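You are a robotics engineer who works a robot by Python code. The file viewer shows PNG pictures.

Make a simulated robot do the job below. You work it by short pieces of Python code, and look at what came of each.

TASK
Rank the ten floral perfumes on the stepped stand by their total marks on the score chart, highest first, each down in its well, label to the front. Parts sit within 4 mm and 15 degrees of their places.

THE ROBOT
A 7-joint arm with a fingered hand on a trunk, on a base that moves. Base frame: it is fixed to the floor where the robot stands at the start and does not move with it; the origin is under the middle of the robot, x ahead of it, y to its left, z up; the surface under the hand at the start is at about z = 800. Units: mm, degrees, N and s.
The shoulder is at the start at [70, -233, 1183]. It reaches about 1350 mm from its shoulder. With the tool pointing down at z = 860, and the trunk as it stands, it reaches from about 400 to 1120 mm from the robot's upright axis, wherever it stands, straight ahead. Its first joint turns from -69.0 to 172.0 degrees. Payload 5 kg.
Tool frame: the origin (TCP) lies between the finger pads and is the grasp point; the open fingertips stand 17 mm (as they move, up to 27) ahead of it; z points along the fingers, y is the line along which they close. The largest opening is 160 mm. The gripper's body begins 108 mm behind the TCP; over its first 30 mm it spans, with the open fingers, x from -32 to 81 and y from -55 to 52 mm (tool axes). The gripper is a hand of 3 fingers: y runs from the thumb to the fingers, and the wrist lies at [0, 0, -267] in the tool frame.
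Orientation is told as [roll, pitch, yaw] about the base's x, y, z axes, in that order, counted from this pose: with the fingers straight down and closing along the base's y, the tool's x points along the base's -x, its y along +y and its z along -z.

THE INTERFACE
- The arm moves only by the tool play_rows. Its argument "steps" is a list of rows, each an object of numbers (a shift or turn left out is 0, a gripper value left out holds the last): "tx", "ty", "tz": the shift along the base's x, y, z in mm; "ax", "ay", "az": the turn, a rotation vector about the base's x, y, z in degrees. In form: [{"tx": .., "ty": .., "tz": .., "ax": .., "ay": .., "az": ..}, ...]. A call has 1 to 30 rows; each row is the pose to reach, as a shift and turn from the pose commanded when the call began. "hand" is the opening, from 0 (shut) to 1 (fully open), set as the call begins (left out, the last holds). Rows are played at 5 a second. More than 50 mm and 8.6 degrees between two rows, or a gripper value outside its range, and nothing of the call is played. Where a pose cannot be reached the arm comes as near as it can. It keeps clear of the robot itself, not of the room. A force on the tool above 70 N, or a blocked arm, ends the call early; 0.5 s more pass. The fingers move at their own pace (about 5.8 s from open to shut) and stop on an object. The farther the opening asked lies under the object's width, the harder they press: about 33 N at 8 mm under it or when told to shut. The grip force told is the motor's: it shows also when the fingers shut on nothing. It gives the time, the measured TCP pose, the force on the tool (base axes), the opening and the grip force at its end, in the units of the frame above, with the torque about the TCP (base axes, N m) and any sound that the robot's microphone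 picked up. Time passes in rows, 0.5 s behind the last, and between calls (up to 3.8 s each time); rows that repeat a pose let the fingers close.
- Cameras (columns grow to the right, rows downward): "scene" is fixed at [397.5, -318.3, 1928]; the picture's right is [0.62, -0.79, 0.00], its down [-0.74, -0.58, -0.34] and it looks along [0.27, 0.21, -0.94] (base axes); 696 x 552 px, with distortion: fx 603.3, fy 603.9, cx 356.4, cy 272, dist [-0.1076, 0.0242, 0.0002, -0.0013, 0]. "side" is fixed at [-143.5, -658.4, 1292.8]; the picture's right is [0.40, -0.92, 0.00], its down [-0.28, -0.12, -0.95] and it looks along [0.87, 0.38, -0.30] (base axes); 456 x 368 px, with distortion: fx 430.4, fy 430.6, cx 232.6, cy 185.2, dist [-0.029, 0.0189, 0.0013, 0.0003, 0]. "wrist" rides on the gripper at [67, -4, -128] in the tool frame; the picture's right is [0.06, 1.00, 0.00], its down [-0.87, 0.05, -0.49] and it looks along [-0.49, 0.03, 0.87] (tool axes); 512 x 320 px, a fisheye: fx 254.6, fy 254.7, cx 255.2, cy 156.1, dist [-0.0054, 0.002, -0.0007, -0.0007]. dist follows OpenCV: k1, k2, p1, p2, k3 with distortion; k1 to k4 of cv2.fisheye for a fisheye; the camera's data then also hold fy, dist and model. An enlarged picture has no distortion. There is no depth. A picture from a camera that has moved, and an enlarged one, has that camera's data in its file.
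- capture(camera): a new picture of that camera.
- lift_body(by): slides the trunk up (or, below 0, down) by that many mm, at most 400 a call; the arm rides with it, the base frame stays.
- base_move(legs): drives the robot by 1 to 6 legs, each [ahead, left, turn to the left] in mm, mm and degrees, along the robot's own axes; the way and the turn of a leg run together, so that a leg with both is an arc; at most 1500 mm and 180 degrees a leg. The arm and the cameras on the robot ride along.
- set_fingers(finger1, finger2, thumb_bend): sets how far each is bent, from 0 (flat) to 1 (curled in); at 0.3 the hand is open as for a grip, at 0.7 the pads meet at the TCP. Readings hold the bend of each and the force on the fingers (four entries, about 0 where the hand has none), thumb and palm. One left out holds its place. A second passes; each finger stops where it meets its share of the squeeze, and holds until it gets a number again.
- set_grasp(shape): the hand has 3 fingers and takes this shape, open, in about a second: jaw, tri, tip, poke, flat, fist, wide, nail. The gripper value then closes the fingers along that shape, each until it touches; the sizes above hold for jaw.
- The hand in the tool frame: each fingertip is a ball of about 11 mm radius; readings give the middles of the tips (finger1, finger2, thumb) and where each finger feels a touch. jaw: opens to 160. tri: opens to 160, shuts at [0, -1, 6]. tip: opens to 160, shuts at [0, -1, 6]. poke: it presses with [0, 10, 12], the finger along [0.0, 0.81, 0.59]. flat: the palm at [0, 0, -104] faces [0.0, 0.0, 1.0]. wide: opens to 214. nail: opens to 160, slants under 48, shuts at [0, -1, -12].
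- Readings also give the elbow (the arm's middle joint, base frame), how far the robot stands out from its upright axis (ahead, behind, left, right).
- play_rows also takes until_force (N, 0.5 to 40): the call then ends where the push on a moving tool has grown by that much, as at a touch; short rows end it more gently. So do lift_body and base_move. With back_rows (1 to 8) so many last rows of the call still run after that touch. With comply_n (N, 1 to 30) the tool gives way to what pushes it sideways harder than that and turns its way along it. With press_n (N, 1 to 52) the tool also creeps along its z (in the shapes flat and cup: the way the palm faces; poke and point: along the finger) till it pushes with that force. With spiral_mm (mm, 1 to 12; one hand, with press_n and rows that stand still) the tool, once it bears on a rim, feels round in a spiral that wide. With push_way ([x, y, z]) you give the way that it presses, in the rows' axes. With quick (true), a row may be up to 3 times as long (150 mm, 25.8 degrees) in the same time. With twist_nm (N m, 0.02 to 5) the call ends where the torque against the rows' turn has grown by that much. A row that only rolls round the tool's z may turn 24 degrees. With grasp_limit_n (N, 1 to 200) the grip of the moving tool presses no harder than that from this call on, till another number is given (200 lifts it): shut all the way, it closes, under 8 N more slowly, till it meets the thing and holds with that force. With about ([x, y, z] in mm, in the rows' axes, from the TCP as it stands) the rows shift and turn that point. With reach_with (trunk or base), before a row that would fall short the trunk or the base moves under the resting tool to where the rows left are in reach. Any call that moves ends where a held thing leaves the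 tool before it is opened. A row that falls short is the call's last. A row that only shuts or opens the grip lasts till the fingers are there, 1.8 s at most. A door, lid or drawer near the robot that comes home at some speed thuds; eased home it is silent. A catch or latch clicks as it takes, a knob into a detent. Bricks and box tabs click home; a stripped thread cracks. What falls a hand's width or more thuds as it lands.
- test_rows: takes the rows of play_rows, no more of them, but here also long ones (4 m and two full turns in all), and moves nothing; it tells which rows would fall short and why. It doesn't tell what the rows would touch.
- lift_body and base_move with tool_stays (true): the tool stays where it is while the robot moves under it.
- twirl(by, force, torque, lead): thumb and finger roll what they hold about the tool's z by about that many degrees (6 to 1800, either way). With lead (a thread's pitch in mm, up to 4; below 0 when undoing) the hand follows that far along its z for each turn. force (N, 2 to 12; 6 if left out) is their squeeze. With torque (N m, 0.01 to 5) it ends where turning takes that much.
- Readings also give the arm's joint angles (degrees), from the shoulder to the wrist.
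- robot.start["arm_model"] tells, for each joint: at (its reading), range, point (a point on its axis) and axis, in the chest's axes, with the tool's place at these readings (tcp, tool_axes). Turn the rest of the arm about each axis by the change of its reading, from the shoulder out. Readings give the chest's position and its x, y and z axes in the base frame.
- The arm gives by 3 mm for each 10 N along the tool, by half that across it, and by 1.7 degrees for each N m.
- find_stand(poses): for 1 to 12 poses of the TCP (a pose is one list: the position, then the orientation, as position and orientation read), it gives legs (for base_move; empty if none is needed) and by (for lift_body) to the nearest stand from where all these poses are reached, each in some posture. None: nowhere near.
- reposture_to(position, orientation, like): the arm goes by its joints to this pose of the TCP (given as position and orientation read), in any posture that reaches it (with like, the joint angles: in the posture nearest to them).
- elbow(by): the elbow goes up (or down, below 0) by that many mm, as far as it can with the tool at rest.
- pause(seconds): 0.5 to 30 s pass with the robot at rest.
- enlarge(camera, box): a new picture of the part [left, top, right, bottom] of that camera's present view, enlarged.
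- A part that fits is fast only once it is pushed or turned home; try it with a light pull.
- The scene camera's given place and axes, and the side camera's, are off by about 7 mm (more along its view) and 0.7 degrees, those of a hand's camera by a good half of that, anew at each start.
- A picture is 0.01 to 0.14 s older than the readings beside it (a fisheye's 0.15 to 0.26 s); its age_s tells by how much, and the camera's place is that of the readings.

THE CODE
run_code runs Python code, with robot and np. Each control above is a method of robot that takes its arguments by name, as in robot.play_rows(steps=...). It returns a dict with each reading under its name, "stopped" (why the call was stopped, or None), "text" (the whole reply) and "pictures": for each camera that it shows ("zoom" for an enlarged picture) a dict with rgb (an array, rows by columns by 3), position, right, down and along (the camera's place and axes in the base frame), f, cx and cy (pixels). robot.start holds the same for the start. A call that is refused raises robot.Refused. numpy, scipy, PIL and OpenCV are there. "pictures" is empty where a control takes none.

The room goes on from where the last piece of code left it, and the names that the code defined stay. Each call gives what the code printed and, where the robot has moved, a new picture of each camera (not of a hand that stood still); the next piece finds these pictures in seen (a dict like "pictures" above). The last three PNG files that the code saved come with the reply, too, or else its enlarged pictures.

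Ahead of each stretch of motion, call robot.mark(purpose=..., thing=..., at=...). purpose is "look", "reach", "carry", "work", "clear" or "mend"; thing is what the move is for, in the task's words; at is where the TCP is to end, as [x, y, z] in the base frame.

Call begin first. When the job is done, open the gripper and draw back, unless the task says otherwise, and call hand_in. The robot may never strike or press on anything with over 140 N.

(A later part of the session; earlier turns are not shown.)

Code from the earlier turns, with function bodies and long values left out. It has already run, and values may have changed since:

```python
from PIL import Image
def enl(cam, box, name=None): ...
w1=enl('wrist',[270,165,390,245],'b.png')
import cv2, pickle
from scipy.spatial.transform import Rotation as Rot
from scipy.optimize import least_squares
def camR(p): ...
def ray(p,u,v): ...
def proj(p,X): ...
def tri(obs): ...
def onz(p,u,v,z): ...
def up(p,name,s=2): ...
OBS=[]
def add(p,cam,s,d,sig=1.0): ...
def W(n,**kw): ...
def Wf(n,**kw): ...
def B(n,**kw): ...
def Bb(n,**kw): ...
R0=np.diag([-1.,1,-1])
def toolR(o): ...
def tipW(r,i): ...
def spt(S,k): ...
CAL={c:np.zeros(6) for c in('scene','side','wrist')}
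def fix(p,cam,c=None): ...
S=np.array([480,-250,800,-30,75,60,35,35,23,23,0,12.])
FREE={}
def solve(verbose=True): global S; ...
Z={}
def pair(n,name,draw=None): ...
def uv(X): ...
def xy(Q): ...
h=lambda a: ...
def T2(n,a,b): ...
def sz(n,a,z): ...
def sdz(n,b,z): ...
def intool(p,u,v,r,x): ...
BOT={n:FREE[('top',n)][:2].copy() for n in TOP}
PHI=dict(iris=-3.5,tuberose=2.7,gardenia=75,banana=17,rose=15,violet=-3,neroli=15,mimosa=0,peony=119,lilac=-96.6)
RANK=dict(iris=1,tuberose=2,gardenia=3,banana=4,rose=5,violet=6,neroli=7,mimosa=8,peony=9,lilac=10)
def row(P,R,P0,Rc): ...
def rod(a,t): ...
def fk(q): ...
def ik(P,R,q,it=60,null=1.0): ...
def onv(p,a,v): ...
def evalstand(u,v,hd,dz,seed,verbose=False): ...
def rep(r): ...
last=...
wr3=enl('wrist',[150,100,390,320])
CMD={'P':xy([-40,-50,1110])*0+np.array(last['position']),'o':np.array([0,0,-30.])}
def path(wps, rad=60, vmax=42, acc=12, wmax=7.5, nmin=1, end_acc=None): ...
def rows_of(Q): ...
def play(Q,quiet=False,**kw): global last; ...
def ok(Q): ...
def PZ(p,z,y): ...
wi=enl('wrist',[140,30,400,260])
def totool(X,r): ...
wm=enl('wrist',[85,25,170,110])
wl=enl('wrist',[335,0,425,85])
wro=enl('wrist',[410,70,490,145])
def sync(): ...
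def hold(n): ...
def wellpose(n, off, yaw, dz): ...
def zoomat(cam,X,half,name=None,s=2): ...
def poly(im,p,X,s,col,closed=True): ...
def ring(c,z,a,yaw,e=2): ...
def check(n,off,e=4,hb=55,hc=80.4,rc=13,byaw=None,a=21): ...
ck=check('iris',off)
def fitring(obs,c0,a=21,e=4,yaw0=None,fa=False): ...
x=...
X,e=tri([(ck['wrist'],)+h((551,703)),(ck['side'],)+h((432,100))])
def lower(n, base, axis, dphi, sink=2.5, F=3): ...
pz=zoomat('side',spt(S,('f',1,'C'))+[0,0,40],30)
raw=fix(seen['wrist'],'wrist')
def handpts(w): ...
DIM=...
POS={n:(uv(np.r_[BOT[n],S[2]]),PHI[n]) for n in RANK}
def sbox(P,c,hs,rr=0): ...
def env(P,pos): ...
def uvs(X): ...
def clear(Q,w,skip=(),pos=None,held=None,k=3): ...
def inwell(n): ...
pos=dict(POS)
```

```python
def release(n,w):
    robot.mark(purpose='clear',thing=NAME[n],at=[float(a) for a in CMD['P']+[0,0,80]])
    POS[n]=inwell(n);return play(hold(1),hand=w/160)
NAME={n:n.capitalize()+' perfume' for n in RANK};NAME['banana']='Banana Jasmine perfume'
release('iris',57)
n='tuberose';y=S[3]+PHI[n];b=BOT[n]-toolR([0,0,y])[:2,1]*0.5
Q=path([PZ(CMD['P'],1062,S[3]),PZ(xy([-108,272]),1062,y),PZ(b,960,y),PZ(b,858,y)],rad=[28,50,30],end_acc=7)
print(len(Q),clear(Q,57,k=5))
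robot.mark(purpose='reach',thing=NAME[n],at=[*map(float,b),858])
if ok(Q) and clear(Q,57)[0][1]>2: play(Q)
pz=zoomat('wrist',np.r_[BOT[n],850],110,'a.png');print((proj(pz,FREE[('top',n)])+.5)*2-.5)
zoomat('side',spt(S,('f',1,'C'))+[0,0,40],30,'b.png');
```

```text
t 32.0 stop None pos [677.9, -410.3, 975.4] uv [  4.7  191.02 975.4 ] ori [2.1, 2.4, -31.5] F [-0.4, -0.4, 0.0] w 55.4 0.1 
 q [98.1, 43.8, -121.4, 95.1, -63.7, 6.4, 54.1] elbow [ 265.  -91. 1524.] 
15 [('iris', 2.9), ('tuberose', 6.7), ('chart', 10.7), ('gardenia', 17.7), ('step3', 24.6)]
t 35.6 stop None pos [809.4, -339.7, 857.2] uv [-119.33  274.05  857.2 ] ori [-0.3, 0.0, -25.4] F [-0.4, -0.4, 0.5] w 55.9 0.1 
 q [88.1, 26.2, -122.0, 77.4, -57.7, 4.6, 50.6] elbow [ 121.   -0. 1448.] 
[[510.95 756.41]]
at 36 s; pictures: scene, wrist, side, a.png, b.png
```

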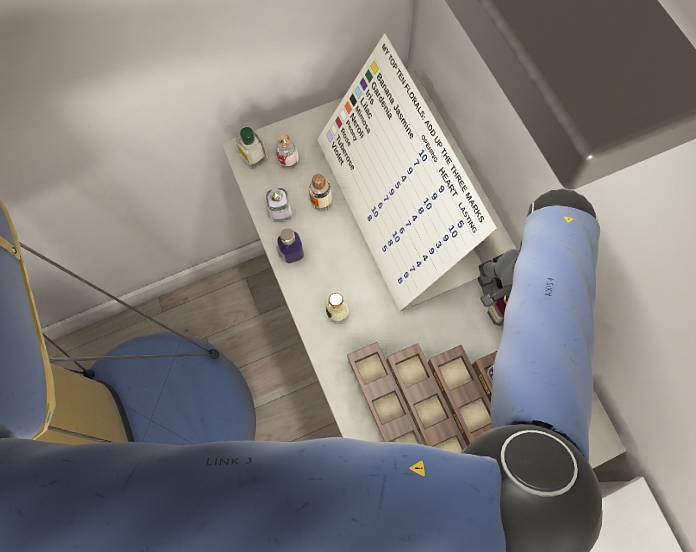

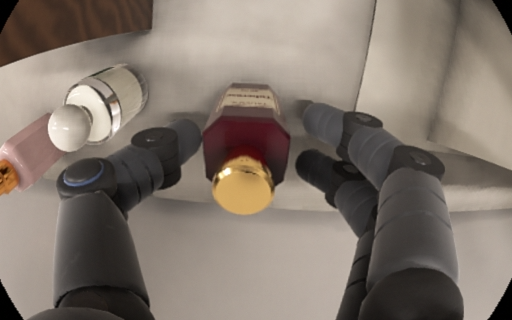

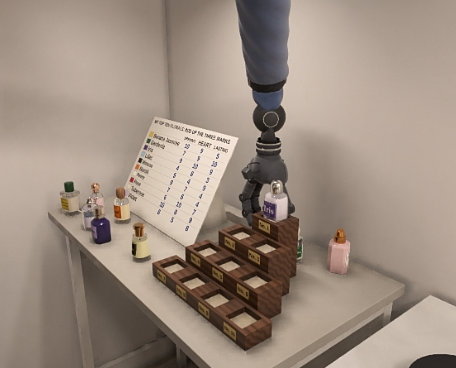

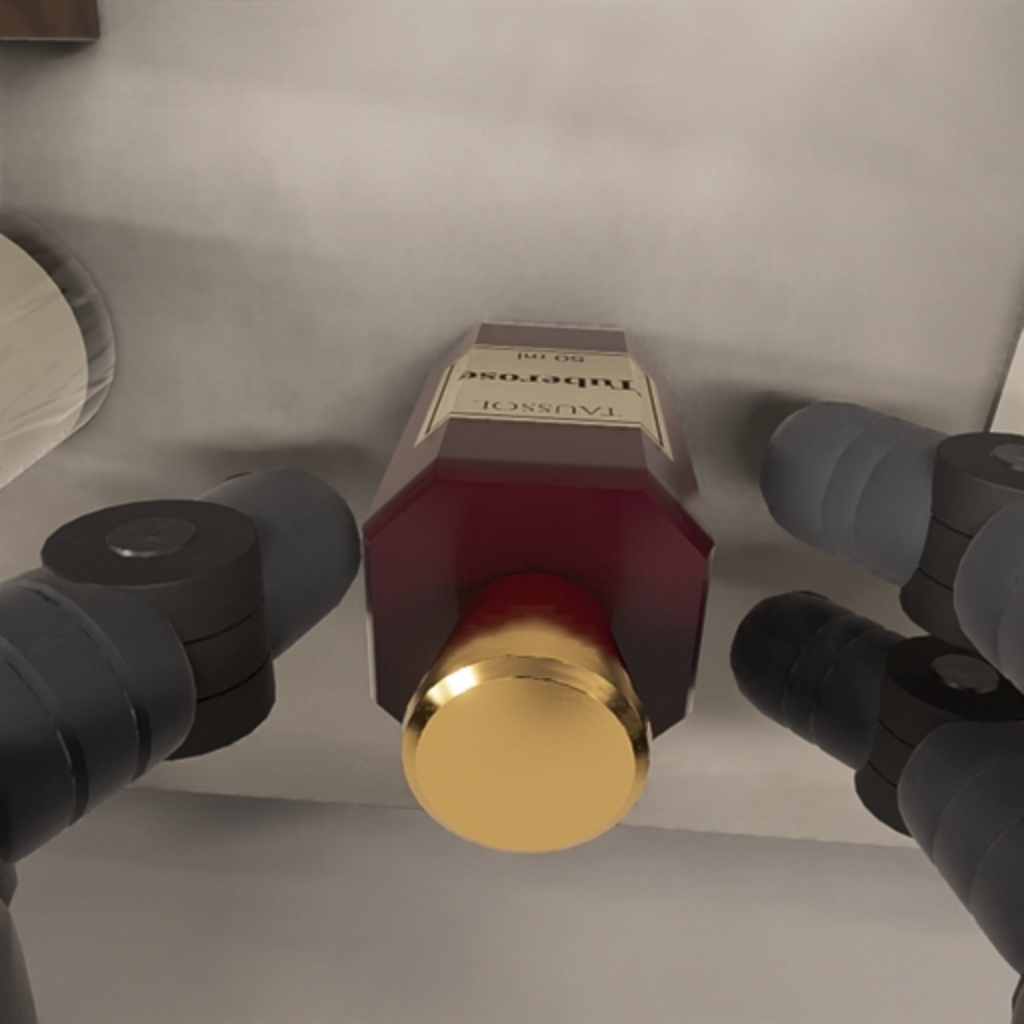

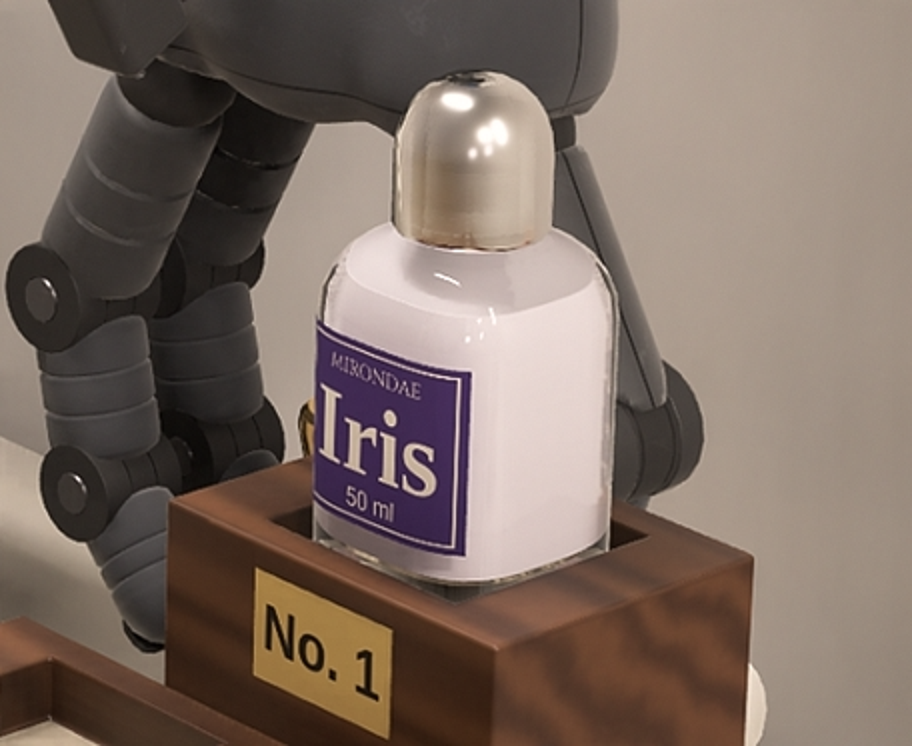

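```python
def unfix(q,cam):
    c=CAL[cam];R=Rot.from_rotvec(np.radians(c[3:])).as_matrix().T@camR(q);p=dict(q)
    p['right'],p['down'],p['along']=R;p['position']=np.array(q['position'])-R.T@c[:3];return p
def sphere_outline(p,C,r):
    d=C-np.array(p['position']);L=np.linalg.norm(d);d/=L;a=np.cross(d,[0,1,.1]);a/=np.linalg.norm(a);b=np.cross(d,a);t=np.linspace(0,2*np.pi,60)[:,None]
    return C-d*r*r/L+r*np.sqrt(1-r*r/L/L)*(np.cos(t)*a+np.sin(t)*b)
pzu=unfix(pz,'wrist');cku=unfix(ck['wrist'],'wrist')
pg=enl('wrist',[30,55,160,165])
add(pzu,'wrist',2,{('top','tuberose'):(526,762),**Bb(3,BL=(100,41))},sig=1.5)
add(cku,'wrist',2,{**W(3,BL=(443,180),BR=(182,164)),**W(2,BL=(874,208),BR=(616,191)),**B(3,FR=(270,254),FL=(784,285)),**B(2,BR=(89,202),BL=(956,254))},sig=1.5)
add(wi,'wrist',2,{('c','iris'):(421,404),('top','violet'):(578,72)},sig=1.5)
add(wm,'wrist',2,{('top','mimosa'):(342,660)},sig=3);add(wl,'wrist',1,{('top','lilac'):(340,310)},sig=3);add(wro,'wrist',2,{('top','rose'):(699,671)},sig=3)
solve()
for k in FREE: print(k,uv(FREE[k]),FREE[k][:2]-BOT[k[1]])
pz=fix(pzu,'wrist');im=cv2.resize(pz['rgb'],None,fx=2,fy=2,interpolation=cv2.INTER_CUBIC)
for i,r_ in enumerate((11,11,12.5)): poly(im,pz,sphere_outline(pz,tipW(last,i),r_),2,(0,255,0))
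poly(im,pz,ring(FREE[('top',n)],FREE[('top',n)][2],11.5,0),2,(255,0,0))
Image.fromarray(im).save('a.png');up(pg,'b.png');print(last['fingertips'])
print([totool(onz(pz,*h(a),S[2]+.5),last) for a in[(478,321),(628,329)]])
```

```text
S [ 510.98 -316.65  799.93  -27.96   78.2    61.88   31.27   35.28   23.46
   23.41    1.48   12.09] 
sd [0.43 0.38 0.52 0.04]
{'scene': array([-2.79,  6.79, -7.41,  0.4 ,  0.22,  0.37]), 'side': array([-1.57,  3.14, -1.16,  0.57, -0.01,  0.18]), 'wrist': array([ 1.9 ,  0.68,  3.01,  0.52, -0.05, -0.47])}
rms 0.7151651178910331
scene ('b', 3, 'FL') [-2.88  1.51]
scene ('b', 2, 'FL') [-2.    1.92]
wrist ('t', 0, 'BR') [-2.07  0.67]
scene ('top', 'tuberose') [-0.38 -2.16]
wrist ('top', 'tuberose') [1.99 3.5 ]
wrist ('top', 'peony') [0.08 3.12]
wrist ('top', 'tuberose') [-2.7  -0.98]
wrist ('t', 3, 'BL') [-3.04 -1.84]
('top', 'banana') [-639.05  -43.08  896.49] [-0.4   0.44]
('top', 'rose') [-601.2    21.88  891.02] [-0.24  0.44]
('top', 'lilac') [-493.36  -37.05  891.68] [-0.58  0.07]
('top', 'neroli') [-481.74   48.99  900.32] [-0.27  0.39]
('top', 'violet') [-400.09  -48.28  893.21] [-0.73  0.15]
('top', 'mimosa') [-248.67  -13.27  886.95] [-0.16  0.51]
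('top', 'tuberose') [-119.07  276.67  901.46] [1.11 0.47]
('top', 'peony') [ 78.76 311.82 898.14] [-0.   -0.31]
('c', 'iris') [-369.52   19.57  880.38] [-0.4   0.24]
('c', 'gardenia') [-15.86 266.06 872.95] [-0.07 -0.16]
[[15.0, 38.8, 6.0], [-14.9, 38.6, 6.4], [-0.3, -39.8, 4.5]]
[array([ 19.36, -13.16,  56.84]), array([19.42, 14.48, 56.7 ])]
at 36 s; pictures: a.png, b.png
```

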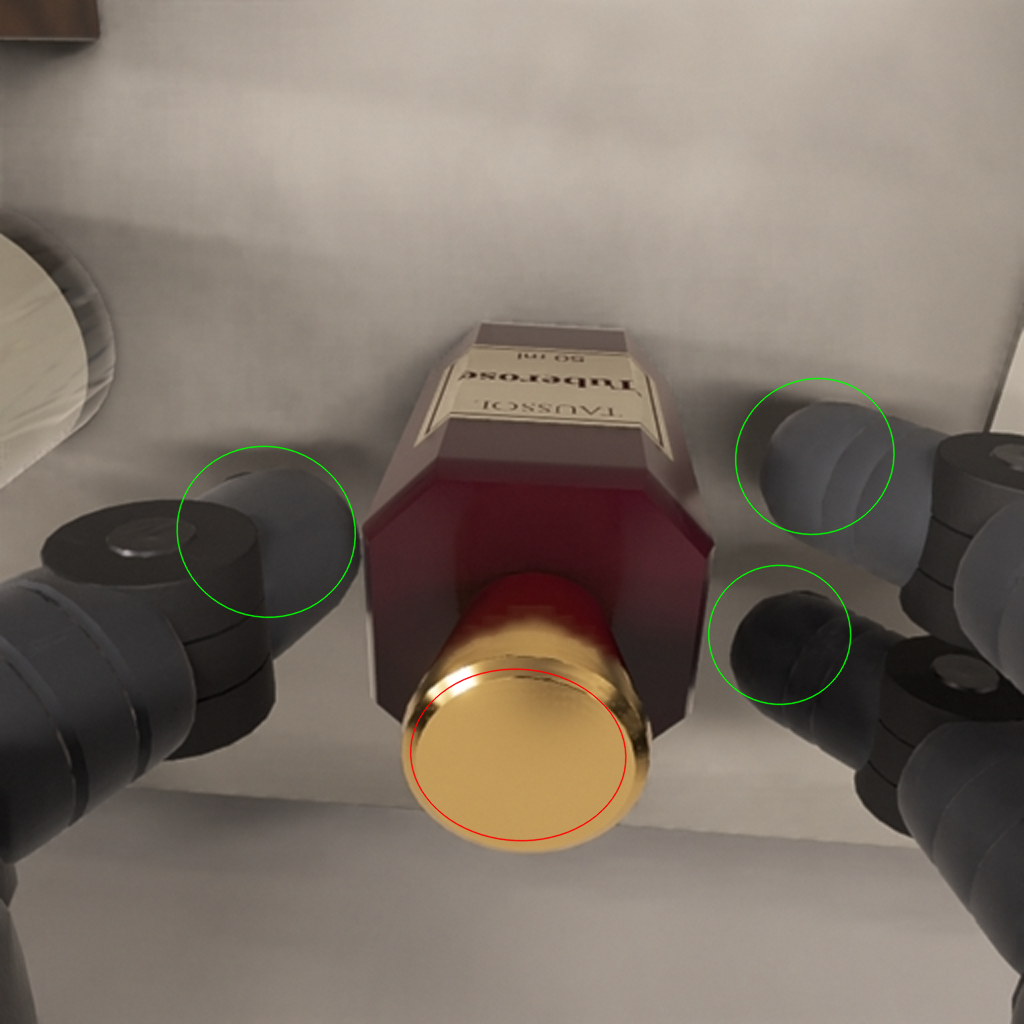

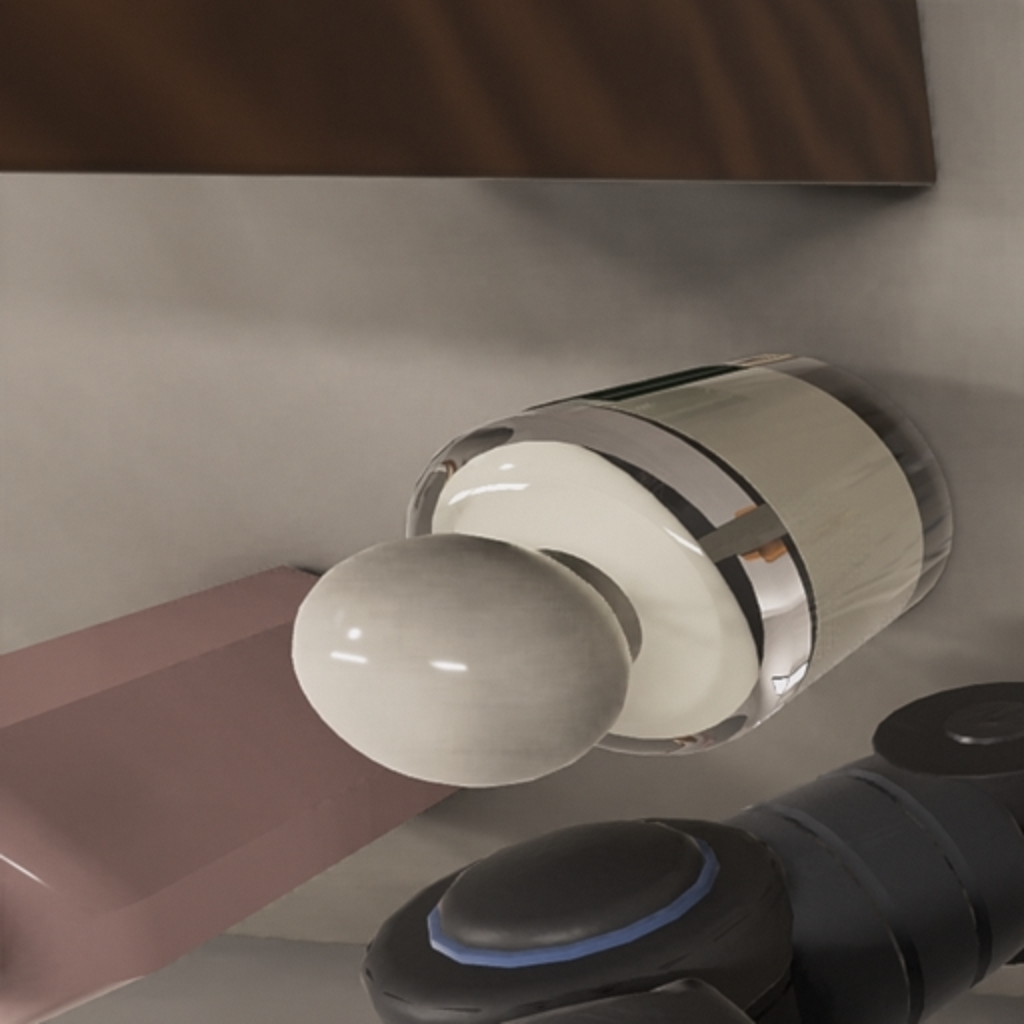

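```python
add(pzu,'wrist',2,{('X',)+tuple(tipW(last,0)):(838,480),('X',)+tuple(tipW(last,1)):(800,661),('X',)+tuple(tipW(last,2)):(275,555)},sig=1.5)
def ballpx(p,pts,s):
    D=np.array([ray(p,(a+.5)/s-.5,(b+.5)/s-.5)[1] for a,b in pts]);c=np.linalg.lstsq(D,np.ones(len(D)),rcond=None)[0]
    L=np.linalg.norm(c);return tuple((proj(p,np.array(p['position'])+100*c/L)[0]+.5)*s-.5),np.sqrt(1-1/L**2)
c,sa=ballpx(pg,[(293,650),(445,533),(630,675),(480,787),(340,565),(350,742),(570,572),(590,750)],2);print(c,sa)
add(pg,'wrist',2,{('c','gardenia'):c,**Bb(3,BL=(936,185))},sig=2)
GRP={}
def solve(verbose=True):
    global S
    fk_=list(FREE);gk=sorted({tuple(np.round(p['position'],1)) for p,cam,*_ in OBS if cam=='wrist'});nf=30+3*len(fk_)
    blocks={}
    for i,(p,cam,u,v,k,sig) in enumerate(OBS): blocks.setdefault((id(p),k[0]=='X'),[]).append(i)
    UV=np.array([o[2:4] for o in OBS]);SG=np.array([o[5]*(2.5 if (o[4][0]=='X' and o[1]!='wrist') else 1) for o in OBS])[:,None]
    def res(x,raw=False):
        cs={'scene':x[12:18],'side':x[18:24],'wrist':x[24:30]};E=np.zeros((len(OBS),2));pts={}
        for (pid,isx),idx in blocks.items():
            p,cam=OBS[idx[0]][:2];c=cs[cam]
            if cam=='wrist' and not isx: j=nf+6*gk.index(tuple(np.round(p['position'],1)));c=c+x[j:j+6]
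            for i in idx:
                k=OBS[i][4]
                if k not in pts: pts[k]=x[30+3*fk_.index(k):33+3*fk_.index(k)] if k in FREE else spt(x[:12],k)
            E[idx]=proj(fix(p,cam,c),[pts[OBS[i][4]] for i in idx])
        E=(E-UV)/SG
        if raw: return E
        return np.r_[E.ravel(),np.concatenate([cs[c]/((.55 if c=='wrist' else 1)*np.array([4,4,6,.4,.4,.4])) for c in cs]),(x[nf:].reshape(-1,6)/[.7,.7,.7,.15,.15,.15]).ravel()]
    x0=np.r_[S,CAL['scene'],CAL['side'],CAL['wrist'],np.ravel([FREE[k] for k in fk_]),np.ravel([GRP.get(g,np.zeros(6)) for g in gk])]
    r=least_squares(res,x0,loss='soft_l1',f_scale=2.5,x_scale='jac',max_nfev=30)
    x=r.x;S=x[:12];CAL.update(scene=x[12:18],side=x[18:24],wrist=x[24:30])
    for i,k in enumerate(fk_): FREE[k]=x[30+3*i:33+3*i]
    for i,g in enumerate(gk): GRP[g]=x[nf+6*i:nf+6*i+6]
    e=res(x,True)
    if verbose:
        print('S',S);print(CAL);print('rms',np.sqrt((e**2).mean()))
        for g in gk: print(np.array(g),GRP[g])
        for o,ee in zip(OBS,e):
            if np.abs(ee).max()>2 or o[4][0]=='X': print(o[1],o[4][:2],ee)
solve()
for k in FREE: print(k,uv(FREE[k]),FREE[k][:2]-BOT[k[1]])
pz=fix(pzu,'wrist');print([totool(onz(pz,*h(a),S[2]+.5),last) for a in[(478,321),(628,329)]],totool(onz(pz,*h((526,762)),FREE[('top',n)][2]),last),totool(FREE[('top',n)],last))
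```

```text
(np.float64(475.15451626897095), np.float64(661.6485357123579)) 0.0847610428365962
S [ 508.25 -317.86  798.55  -27.86   78.12   61.87   31.28   35.15   23.43
   23.39    1.45   12.12]
{'scene': array([-1.22,  9.19, -5.85,  0.46,  0.35,  0.41]), 'side': array([-0.11,  4.21, -2.7 ,  0.65,  0.08,  0.15]), 'wrist': array([-0.8 , -2.72,  3.91,  0.53, -0.11, -0.34])}
rms 0.6652943085168898
[ 193.6 -514.9 1261.7] [-0.02  0.37 -0.06  0.11 -0.01 -0.  ]
[ 399.6 -655.8 1260.6] [ 0.49  0.47 -0.93  0.06 -0.08 -0.05]
[ 424.2 -228.1 1239.1] [ 0.07 -0.22  0.22  0.14  0.   -0.03]
[ 613.1 -376.4 1122.9] [ 0.76  0.26  0.24  0.09 -0.1  -0.05]
[ 643.3   33.4 1073.1] [ 0.09  0.84 -0.81  0.06 -0.02 -0.01]
[ 749.5 -311.5  988.7] [-0.59 -0.17 -0.08 -0.06  0.05 -0.01]
scene ('b', 3) [-3.06  1.61]
scene ('b', 2) [-2.16  2.04]
wrist ('b', 1) [ 2.13 -0.48]
side ('X', np.float64(450.68852663620993)) [-0.99 -0.85]
wrist ('top', 'tuberose') [1.07 2.88]
wrist ('top', 'peony') [0.11 2.54]
side ('X', np.float64(516.8774849734064)) [ 0.65 -1.73]
side ('X', np.float64(542.7238413526595)) [ 0.12 -1.39]
side ('X', np.float64(438.44810757744546)) [-0.39 -1.82]
wrist ('X', np.float64(812.4789503162423)) [-1.74  0.09]
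wrist ('X', np.float64(839.4019913665838)) [-1.51 -1.57]
wrist ('X', np.float64(792.5895097921332)) [ 2.94 -0.39]
('top', 'banana') [-638.54  -42.76  894.86] [-4.1  -0.91]
('top', 'rose') [-600.69   22.11  889.45] [-3.91 -0.79]
('top', 'lilac') [-493.09  -36.73  890.03] [-3.94 -1.17]
('top', 'neroli') [-481.29   49.19  898.63] [-3.73 -0.85]
('top', 'violet') [-399.85  -47.95  891.57] [-3.93 -1.17]
('top', 'mimosa') [-248.49  -13.01  885.43] [-3.13 -0.79]
('top', 'tuberose') [-118.13  275.89  899.92] [-2.7  -0.69]
('top', 'peony') [ 78.78 311.55 896.29] [-2.6 -1. ]
('c', 'iris') [-369.24   19.8   878.78] [-3.6  -0.99]
('c', 'gardenia') [-15.32 264.87 873.83] [-3.92 -0.86]
[array([ 21.91, -15.86,  58.24]), array([22.04, 11.62, 58.09])] [  0.45  -2.62 -42.71] [  0.7   -3.47 -42.7 ]
at 36 s; pictures: none, as the robot has not moved
```

```python
for k in FREE: BOT[k[1]]=FREE[k][:2].copy()
for m in RANK:
    POS[m]=(uv(np.r_[BOT[m],S[2]]),PHI[m]) if m!='iris' else inwell(m)
def nudge(d,k=3):
    q=np.r_[CMD['P']+toolR(CMD['o'])@np.array(d,float),CMD['o']];return np.array([q]*k)
play(nudge([0.5,-3,0],5),hand=37/160,grasp_limit_n=14)
def feel(): print('tips',last['fingertips'],'touch',last.get('touch'),'ff',last['finger forces'])
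feel()
pz=zoomat('wrist',np.r_[BOT[n],850],110,'a.png');print((proj(pz,FREE[('top',n)])+.5)*2-.5,totool(FREE[('top',n)],last))
```

```text
t 37.5 stop None pos [807.6, -341.9, 857.8] uv [-118.61  275.9   857.8 ] ori [-0.3, 0.0, -25.4] F [-0.6, 0.3, 1.0] w 40.7 14.1 
 q [88.2, 26.6, -122.0, 77.5, -57.7, 4.5, 50.4] elbow [ 126.    2. 1447.] 
tips [[15.3, 30.5, 6.4], [-15.1, 30.4, 7.0], [0.1, -30.1, 4.0]] touch [[12.7, 23.4, 6.3], [-13.6, 23.4, 5.7], [0.0, -21.2, 4.2]] ff [5.5, 5.7, 0.0, 0.1, 11.3, 0.0]
[[511.77 750.07]] [  0.02  -0.7  -42.12]
at 38 s; pictures: scene, wrist, side, a.png
```

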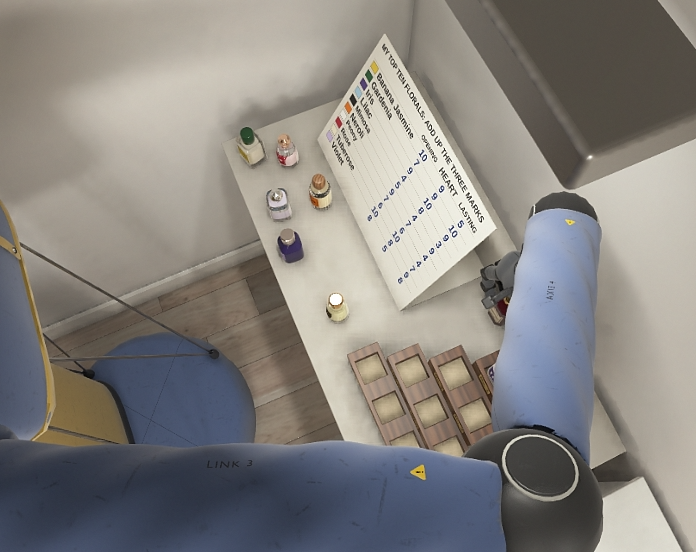

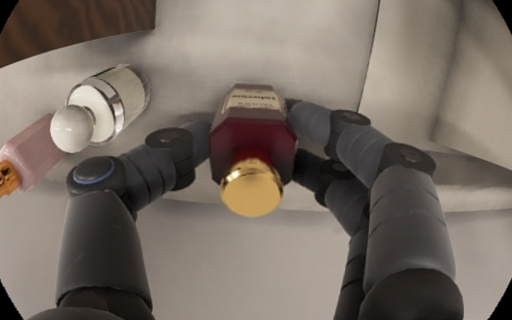

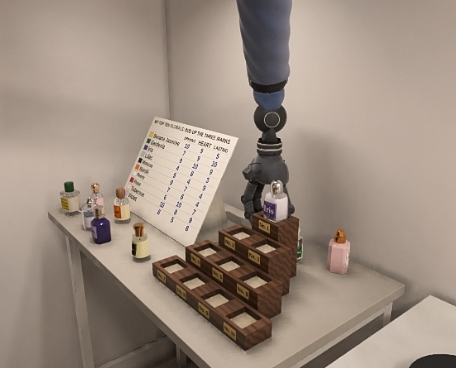

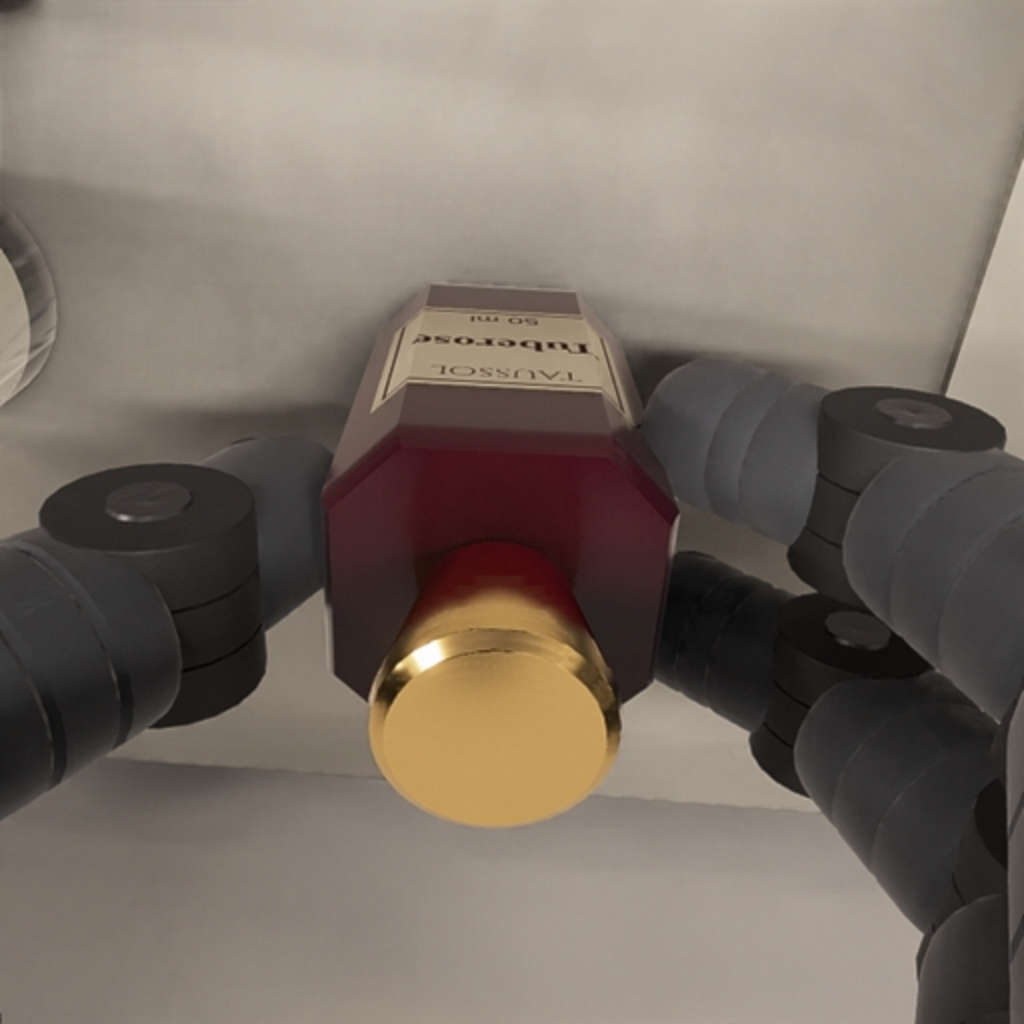

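```python
c1,c2=[totool(onz(pz,*h(a),S[2]+.5),last) for a in[(429,282),(580,290)]];print(c1,c2)
print([totool(onz(pz,*h(a),S[2]+70),last) for a in[(322,495),(680,514),(326,662),(659,678),(397,426),(612,438)]])
off=np.array([c1[0]/2+c2[0]/2-21.7,(c1[1]+c2[1])/2,last['position'][2]-S[2]]);print(off)
tgt=wellpose(n,off,S[3],19)
Q=path([PZ(xy([-118,272]),980,y),PZ(xy([-116,118]),992,S[3]),tgt+[0,0,26,0,0,0],tgt],rad=[60,42,22],end_acc=6,vmax=36);cl=clear(Q,41,[n],held=off,k=6);print(len(Q),cl)
robot.mark(purpose='carry',thing=NAME[n],at=[float(a) for a in wellpose(n,off,S[3],0)[:3]])
if ok(Q) and cl[0][1]>4: play(Q);feel()
ck=check(n,off,e=4.5,hb=70,hc=101.4,rc=11.5,a=21.7)
```

```text
[ 22.46 -16.07  58.84] [22.61 10.85 58.7 ]
[array([ 12.82, -24.58, -10.62]), array([ 12.8 ,  19.64, -10.85]), array([-12.03, -24.88, -10.62]), array([-12.02,  20.32, -10.85]), array([ 22.34, -15.41, -10.67]), array([ 22.31,  10.14, -10.8 ])]
[ 0.83 -2.61 59.25]
14 [('table', 6.5), ('step2', 6.9), ('step3', 8.9), ('chart', 11.1), ('iris', 20.5), ('gardenia', 25.7)]
t 40.6 stop None pos [638.1, -339.2, 967.3] uv [-41.8  124.77 967.3 ] ori [-0.2, 0.1, -27.7] F [-0.9, 0.5, -2.1] w 40.5 14.1 
 q [97.4, 44.3, -121.2, 106.9, -63.9, -2.6, 60.4] elbow [ 269.  -92. 1527.] 
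tips [[15.3, 30.5, 6.4], [-15.1, 30.4, 7.0], [0.1, -30.1, 4.0]] touch [[12.4, 22.4, 6.5], [-12.4, 22.4, 6.1], [0.2, -21.0, 3.6]] ff [5.6, 5.7, 0.0, 0.0, 11.3, 0.1]
base vs well floor [ 0.08  0.1  20.05]
at 41 s; pictures: scene, wrist, side, a.png, b.png, c.png
```

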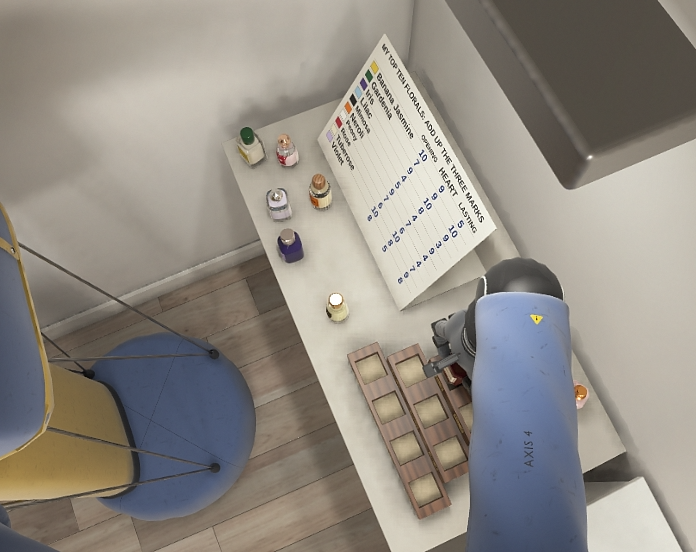

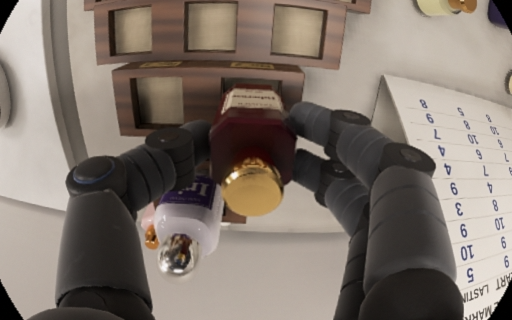

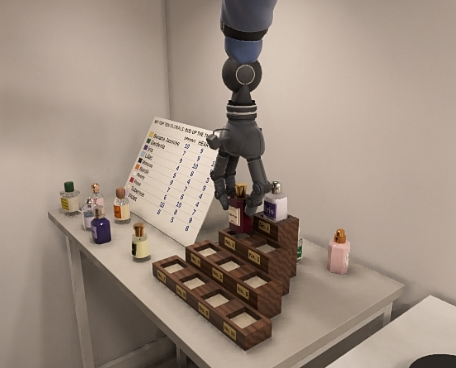

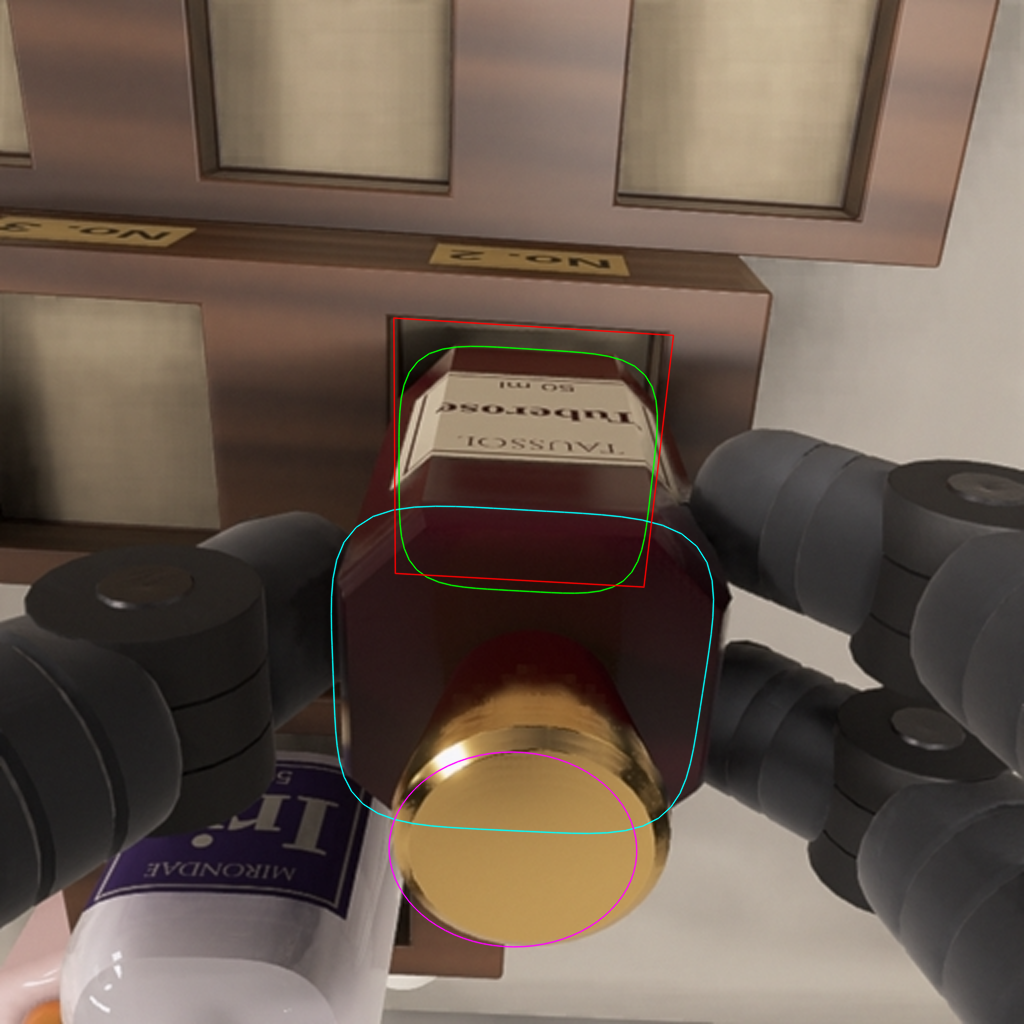

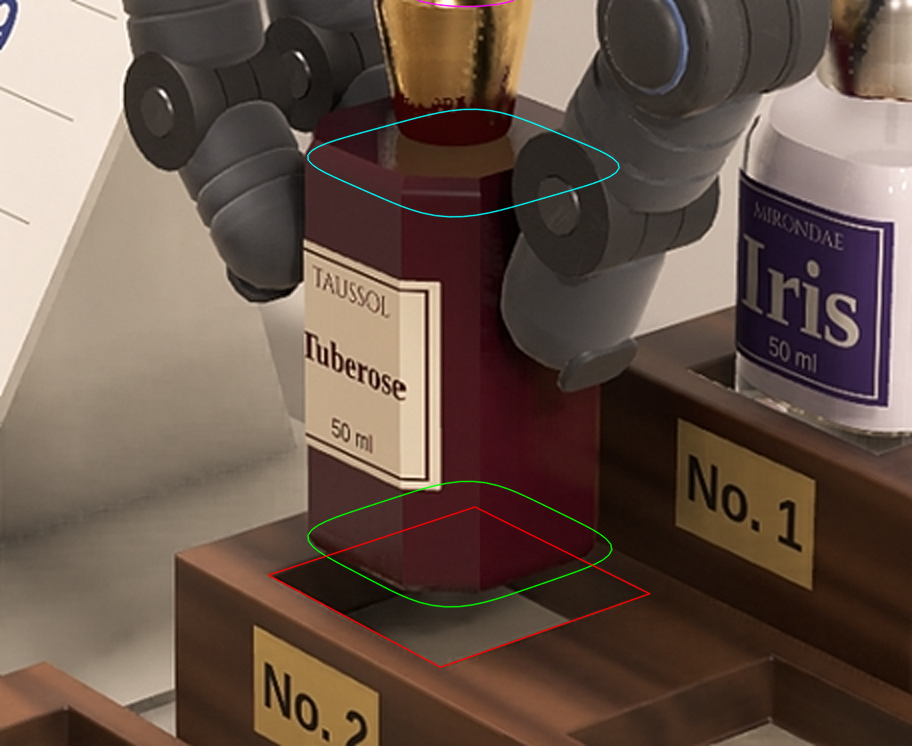

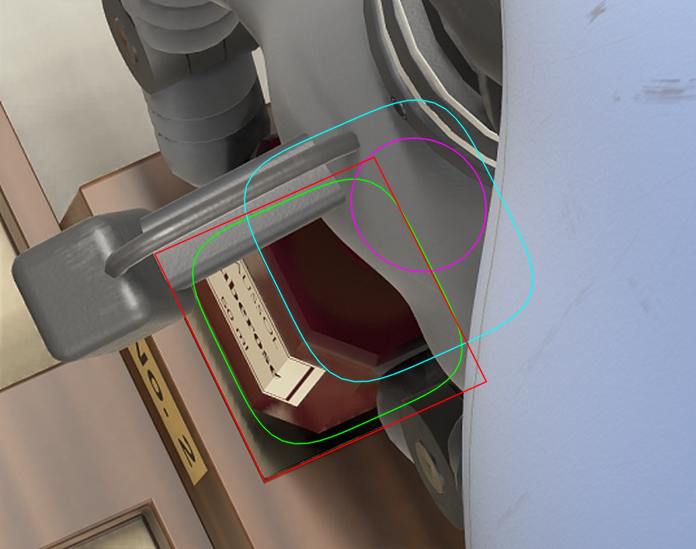

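```python
def lower(n,err,h0,tilt=(0,0),dphi=0,sink=3,F=3,hz=None):
    # err: (u,v) of the base from the well centre; h0: its height over the floor; tilt: lean of the top (u,v) in degrees
    wf=spt(S,('f',RANK[n],'C'));base=xy(uv(wf)+[err[0],err[1],h0]);meas=np.array(last['position'])
    axis=xy([*np.radians(tilt),1])-xy([0,0,0]);axis/=np.linalg.norm(axis)
    D=Rot.from_rotvec([0,0,-np.radians(dphi)]).as_matrix()@Rot.from_rotvec(np.cross(axis,[0,0,1])).as_matrix()
    o=Rot.from_matrix(D@toolR(CMD['o'])@R0).as_euler('xyz',degrees=True);o[2]+=360*np.round((CMD['o'][2]-o[2])/360)
    Pm=wf+D@(meas-base);P=Pm+CMD['P']-meas
    cur=np.r_[CMD['P'],CMD['o']];T=np.r_[P,o];ez=np.array([0,0,1,0,0,0.]);h1=min(h0-1,16)
    Q=[cur*.3+.7*(T+ez*(h0+h1)/2),T+ez*h1]+[T+ez*z for z in (13,9.5,6,3,1,-1,-sink)]
    r=play(np.array(Q),until_force=F)
    print('base height over floor',r['position'][2]-Pm[2],'xy err',uv(r['position'])[:2]-uv(Pm)[:2]);feel();return r
lower(n,(-1.4,0.4),20)
zoomat('side',spt(S,('f',2,'C'))+[0,0,40],30,'a.png');
```

```text
t 42.9 stop stopped in row 9: the force on the tool changed by as much as was asked; the commanded pose now lies on the row's line, as far along as the tool got pos [636.9, -339.0, 947.5] uv [-41.42 123.62 947.5 ] ori [-0.2, 0.0, -27.7] F [-0.9, 0.0, -0.6] w 39.7 12.2 
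 q [95.7, 44.1, -121.3, 106.0, -62.9, -3.8, 59.8] elbow [ 266.  -88. 1512.] 
base height over floor 0.20000000000004547 xy err [-1.02 -0.75]
tips [[15.3, 29.9, 6.2], [-15.1, 30.4, 7.0], [-0.2, -29.9, 5.2]] touch [[12.6, 21.6, 6.2], [-12.8, 22.1, 5.7], [-0.4, -21.4, 4.5]] ff [5.0, 5.1, 0.0, 0.0, 11.2, 0.0]
at 43 s; pictures: scene, wrist, side, a.png
```

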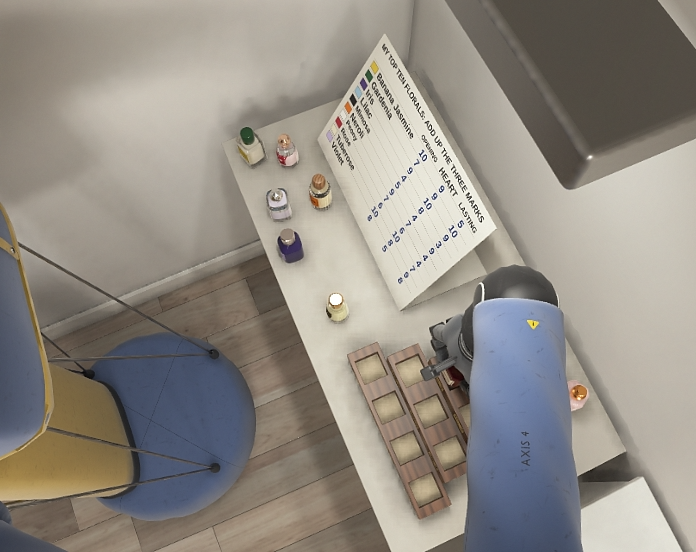

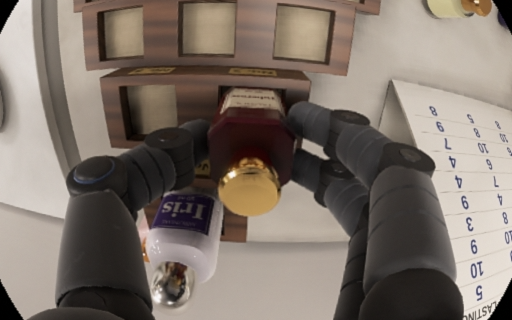

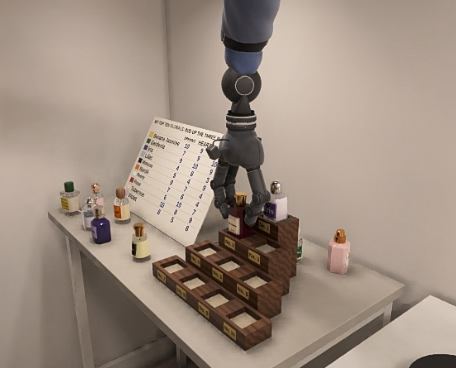

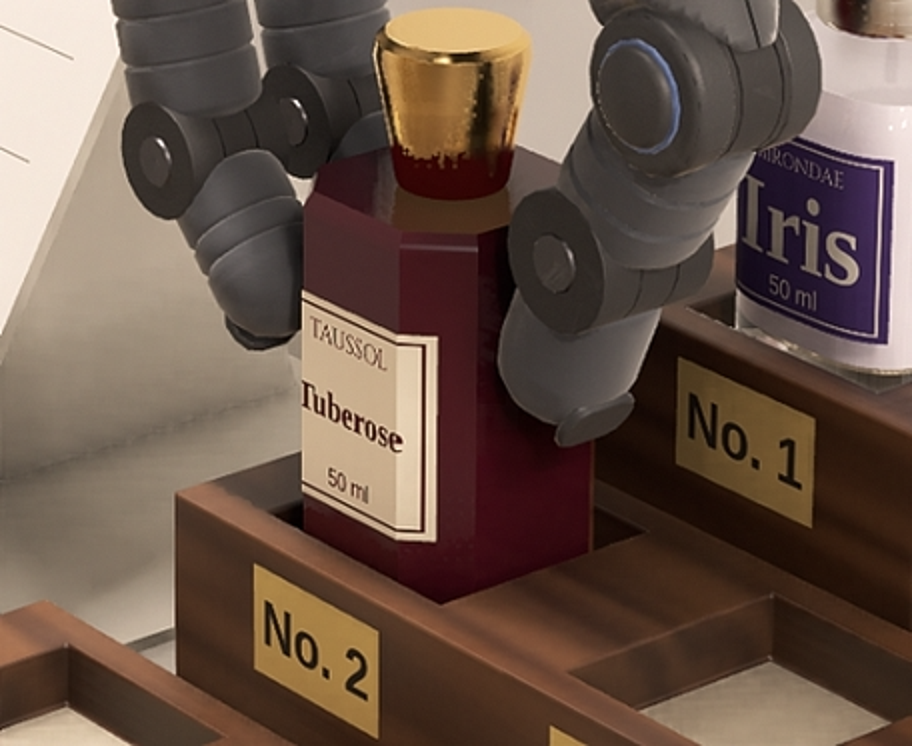

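```python
def oncyl(p,U,s,c,r=21.5):
    o,d=ray(p,(U[0]+.5)/s-.5,(U[1]+.5)/s-.5);q=o[:2]-c[:2];A=d[:2]@d[:2];Bq=q@d[:2];D=Bq*Bq-A*(q@q-r*r)
    X=o+d*(-Bq-np.sqrt(max(D,0)))/A;w=uv(X)[:2]-uv(np.r_[c[:2],0])[:2]
    return round(float(np.degrees(np.arctan2(w[0],-w[1]))),1),round(float(X[2]-S[2]),1)
SD=lambda b:(b[0]-696,b[1])
c=BOT['gardenia']
print('30ml',oncyl(fix(w1,'wrist'),(273,184),1,c),'right edge',oncyl(fix(w1,'wrist'),(243,194),1,c),oncyl(fix(w1,'wrist'),(260,229),1,c))
print('side right edge',[oncyl(fix(Z['gardenia']['side'],'side'),SD(b),1.5,c) for b in[(1088,333),(1080,466)]])
print('left edge',[oncyl(fix(pg,'wrist'),b,2,c) for b in[(612,402),(735,366)]])
print('ball radius',sa*np.linalg.norm(FREE[('c','gardenia')]-fix(pg,'wrist')['position']),FREE[('c','gardenia')][2]-S[2])
c=BOT['mimosa']
print('mimosa 30ml',oncyl(fix(wm,'wrist'),(730,407),2,c,21),'left',oncyl(fix(wm,'wrist'),(862,563),2,c,21),'right',oncyl(fix(Z['mimosa']['side'],'side'),SD((979,418)),1.5,c,21),oncyl(fix(Z['mimosa']['scene'],'scene'),(278,392),1,c,21))
up(w1,'a.png')
pos=dict(POS);pos['tuberose']=inwell('tuberose');m='gardenia';DIM[m]=(60,89,14.5,21)
b=np.r_[BOT[m],S[2]];wf=spt(S,('f',3,'C'))
for g in range(-180,180,10):
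    print(g,clear(PZ(b,b[2]+75+6,S[3]+g),38,[m],pos,k=1),clear(PZ(wf,wf[2]+75+6,S[3]+g),32,[m],pos,k=2))
```

```text
30ml (55.0, 18.5) right edge (111.2, 8.0) (108.7, 41.8)
side right edge [(123.4, 42.1), (122.9, 9.7)]
left edge [(-0.0, 43.0), (6.3, 12.0)]
ball radius 13.556083919995087 75.28432997731636
mimosa 30ml (-32.5, 18.0) left (-91.2, 12.5) right (27.6, 14.9) (27.3, 12.2)
-180 [('iris', 10.3)] [('tuberose', 6.7), ('iris', 21.6)]
-170 [('iris', 8.7)] [('tuberose', 8.1), ('step3', 26.0)]
-160 [('iris', 9.8)] [('tuberose', 12.1), ('step3', 22.8)]
-150 [('step3', 10.9)] [('tuberose', 17.1), ('step3', 20.1)]
-140 [('step3', 3.1)] [('step3', 17.9), ('tuberose', 22.1)]
-130 [('step3', -5.8)] [('step3', 16.6), ('iris', 18.1)]
-120 [('step3', -15.0)] [('iris', 12.0), ('step3', 16.2)]
-110 [('step3', -20.7)] [('iris', 3.1), ('step3', 16.2)]
-100 [('step3', -23.3)] [('iris', -5.7), ('step3', 16.3)]
-90 [('step3', -23.4)] [('iris', -13.1), ('step3', 16.5)]
-80 [('step3', -23.3)] [('iris', -14.2), ('step3', 17.1)]
-70 [('step3', -20.7)] [('iris', -11.7), ('step3', 16.4)]
-60 [('step3', -16.7)] [('iris', -7.9), ('step3', 16.2)]
-50 [('step3', -16.7)] [('iris', -12.0), ('tuberose', 13.7)]
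-40 [('step3', -10.7)] [('iris', -14.8), ('tuberose', 6.8)]
-30 [('step3', -2.5)] [('iris', -12.3), ('tuberose', 2.1)]
-20 [('step3', 6.8)] [('iris', -6.3), ('tuberose', 1.0)]
-10 [('iris', -4.3)] [('iris', 0.7), ('tuberose', 1.9)]
0 [('iris', -14.7)] [('tuberose', 6.6), ('iris', 8.6)]
10 [('iris', -18.0)] [('tuberose', 1.9), ('iris', 17.0)]
20 [('iris', -10.2)] [('tuberose', 1.0), ('iris', 24.2)]
30 [('step3', -2.2)] [('tuberose', 2.1), ('step3', 27.5)]
40 [('step3', -10.7)] [('tuberose', 6.8), ('step3', 24.4)]
50 [('step3', -14.9)] [('tuberose', 13.7), ('step3', 21.5)]
60 [('step3', -20.4)] [('tuberose', 18.3), ('step3', 19.1)]
70 [('step3', -21.3)] [('iris', 14.7), ('step3', 17.2)]
80 [('step3', -21.3)] [('iris', 8.2), ('step3', 16.1)]
90 [('step3', -20.3)] [('iris', 2.3), ('step3', 15.8)]
100 [('step3', -21.3)] [('iris', -2.4), ('step3', 15.9)]
110 [('step3', -21.3)] [('iris', -7.7), ('step3', 16.0)]
120 [('step3', -20.4)] [('iris', -10.6), ('step3', 16.4)]
130 [('step3', -17.0)] [('iris', -8.8), ('step3', 17.1)]
140 [('step3', -13.2)] [('iris', -5.5), ('step3', 18.4)]
150 [('step3', -11.0)] [('iris', 2.3), ('tuberose', 17.1)]
160 [('step3', -3.5)] [('iris', 8.8), ('tuberose', 12.1)]
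170 [('step3', 5.2)] [('tuberose', 8.1), ('iris', 15.0)]
at 43 s; pictures: a.png
```

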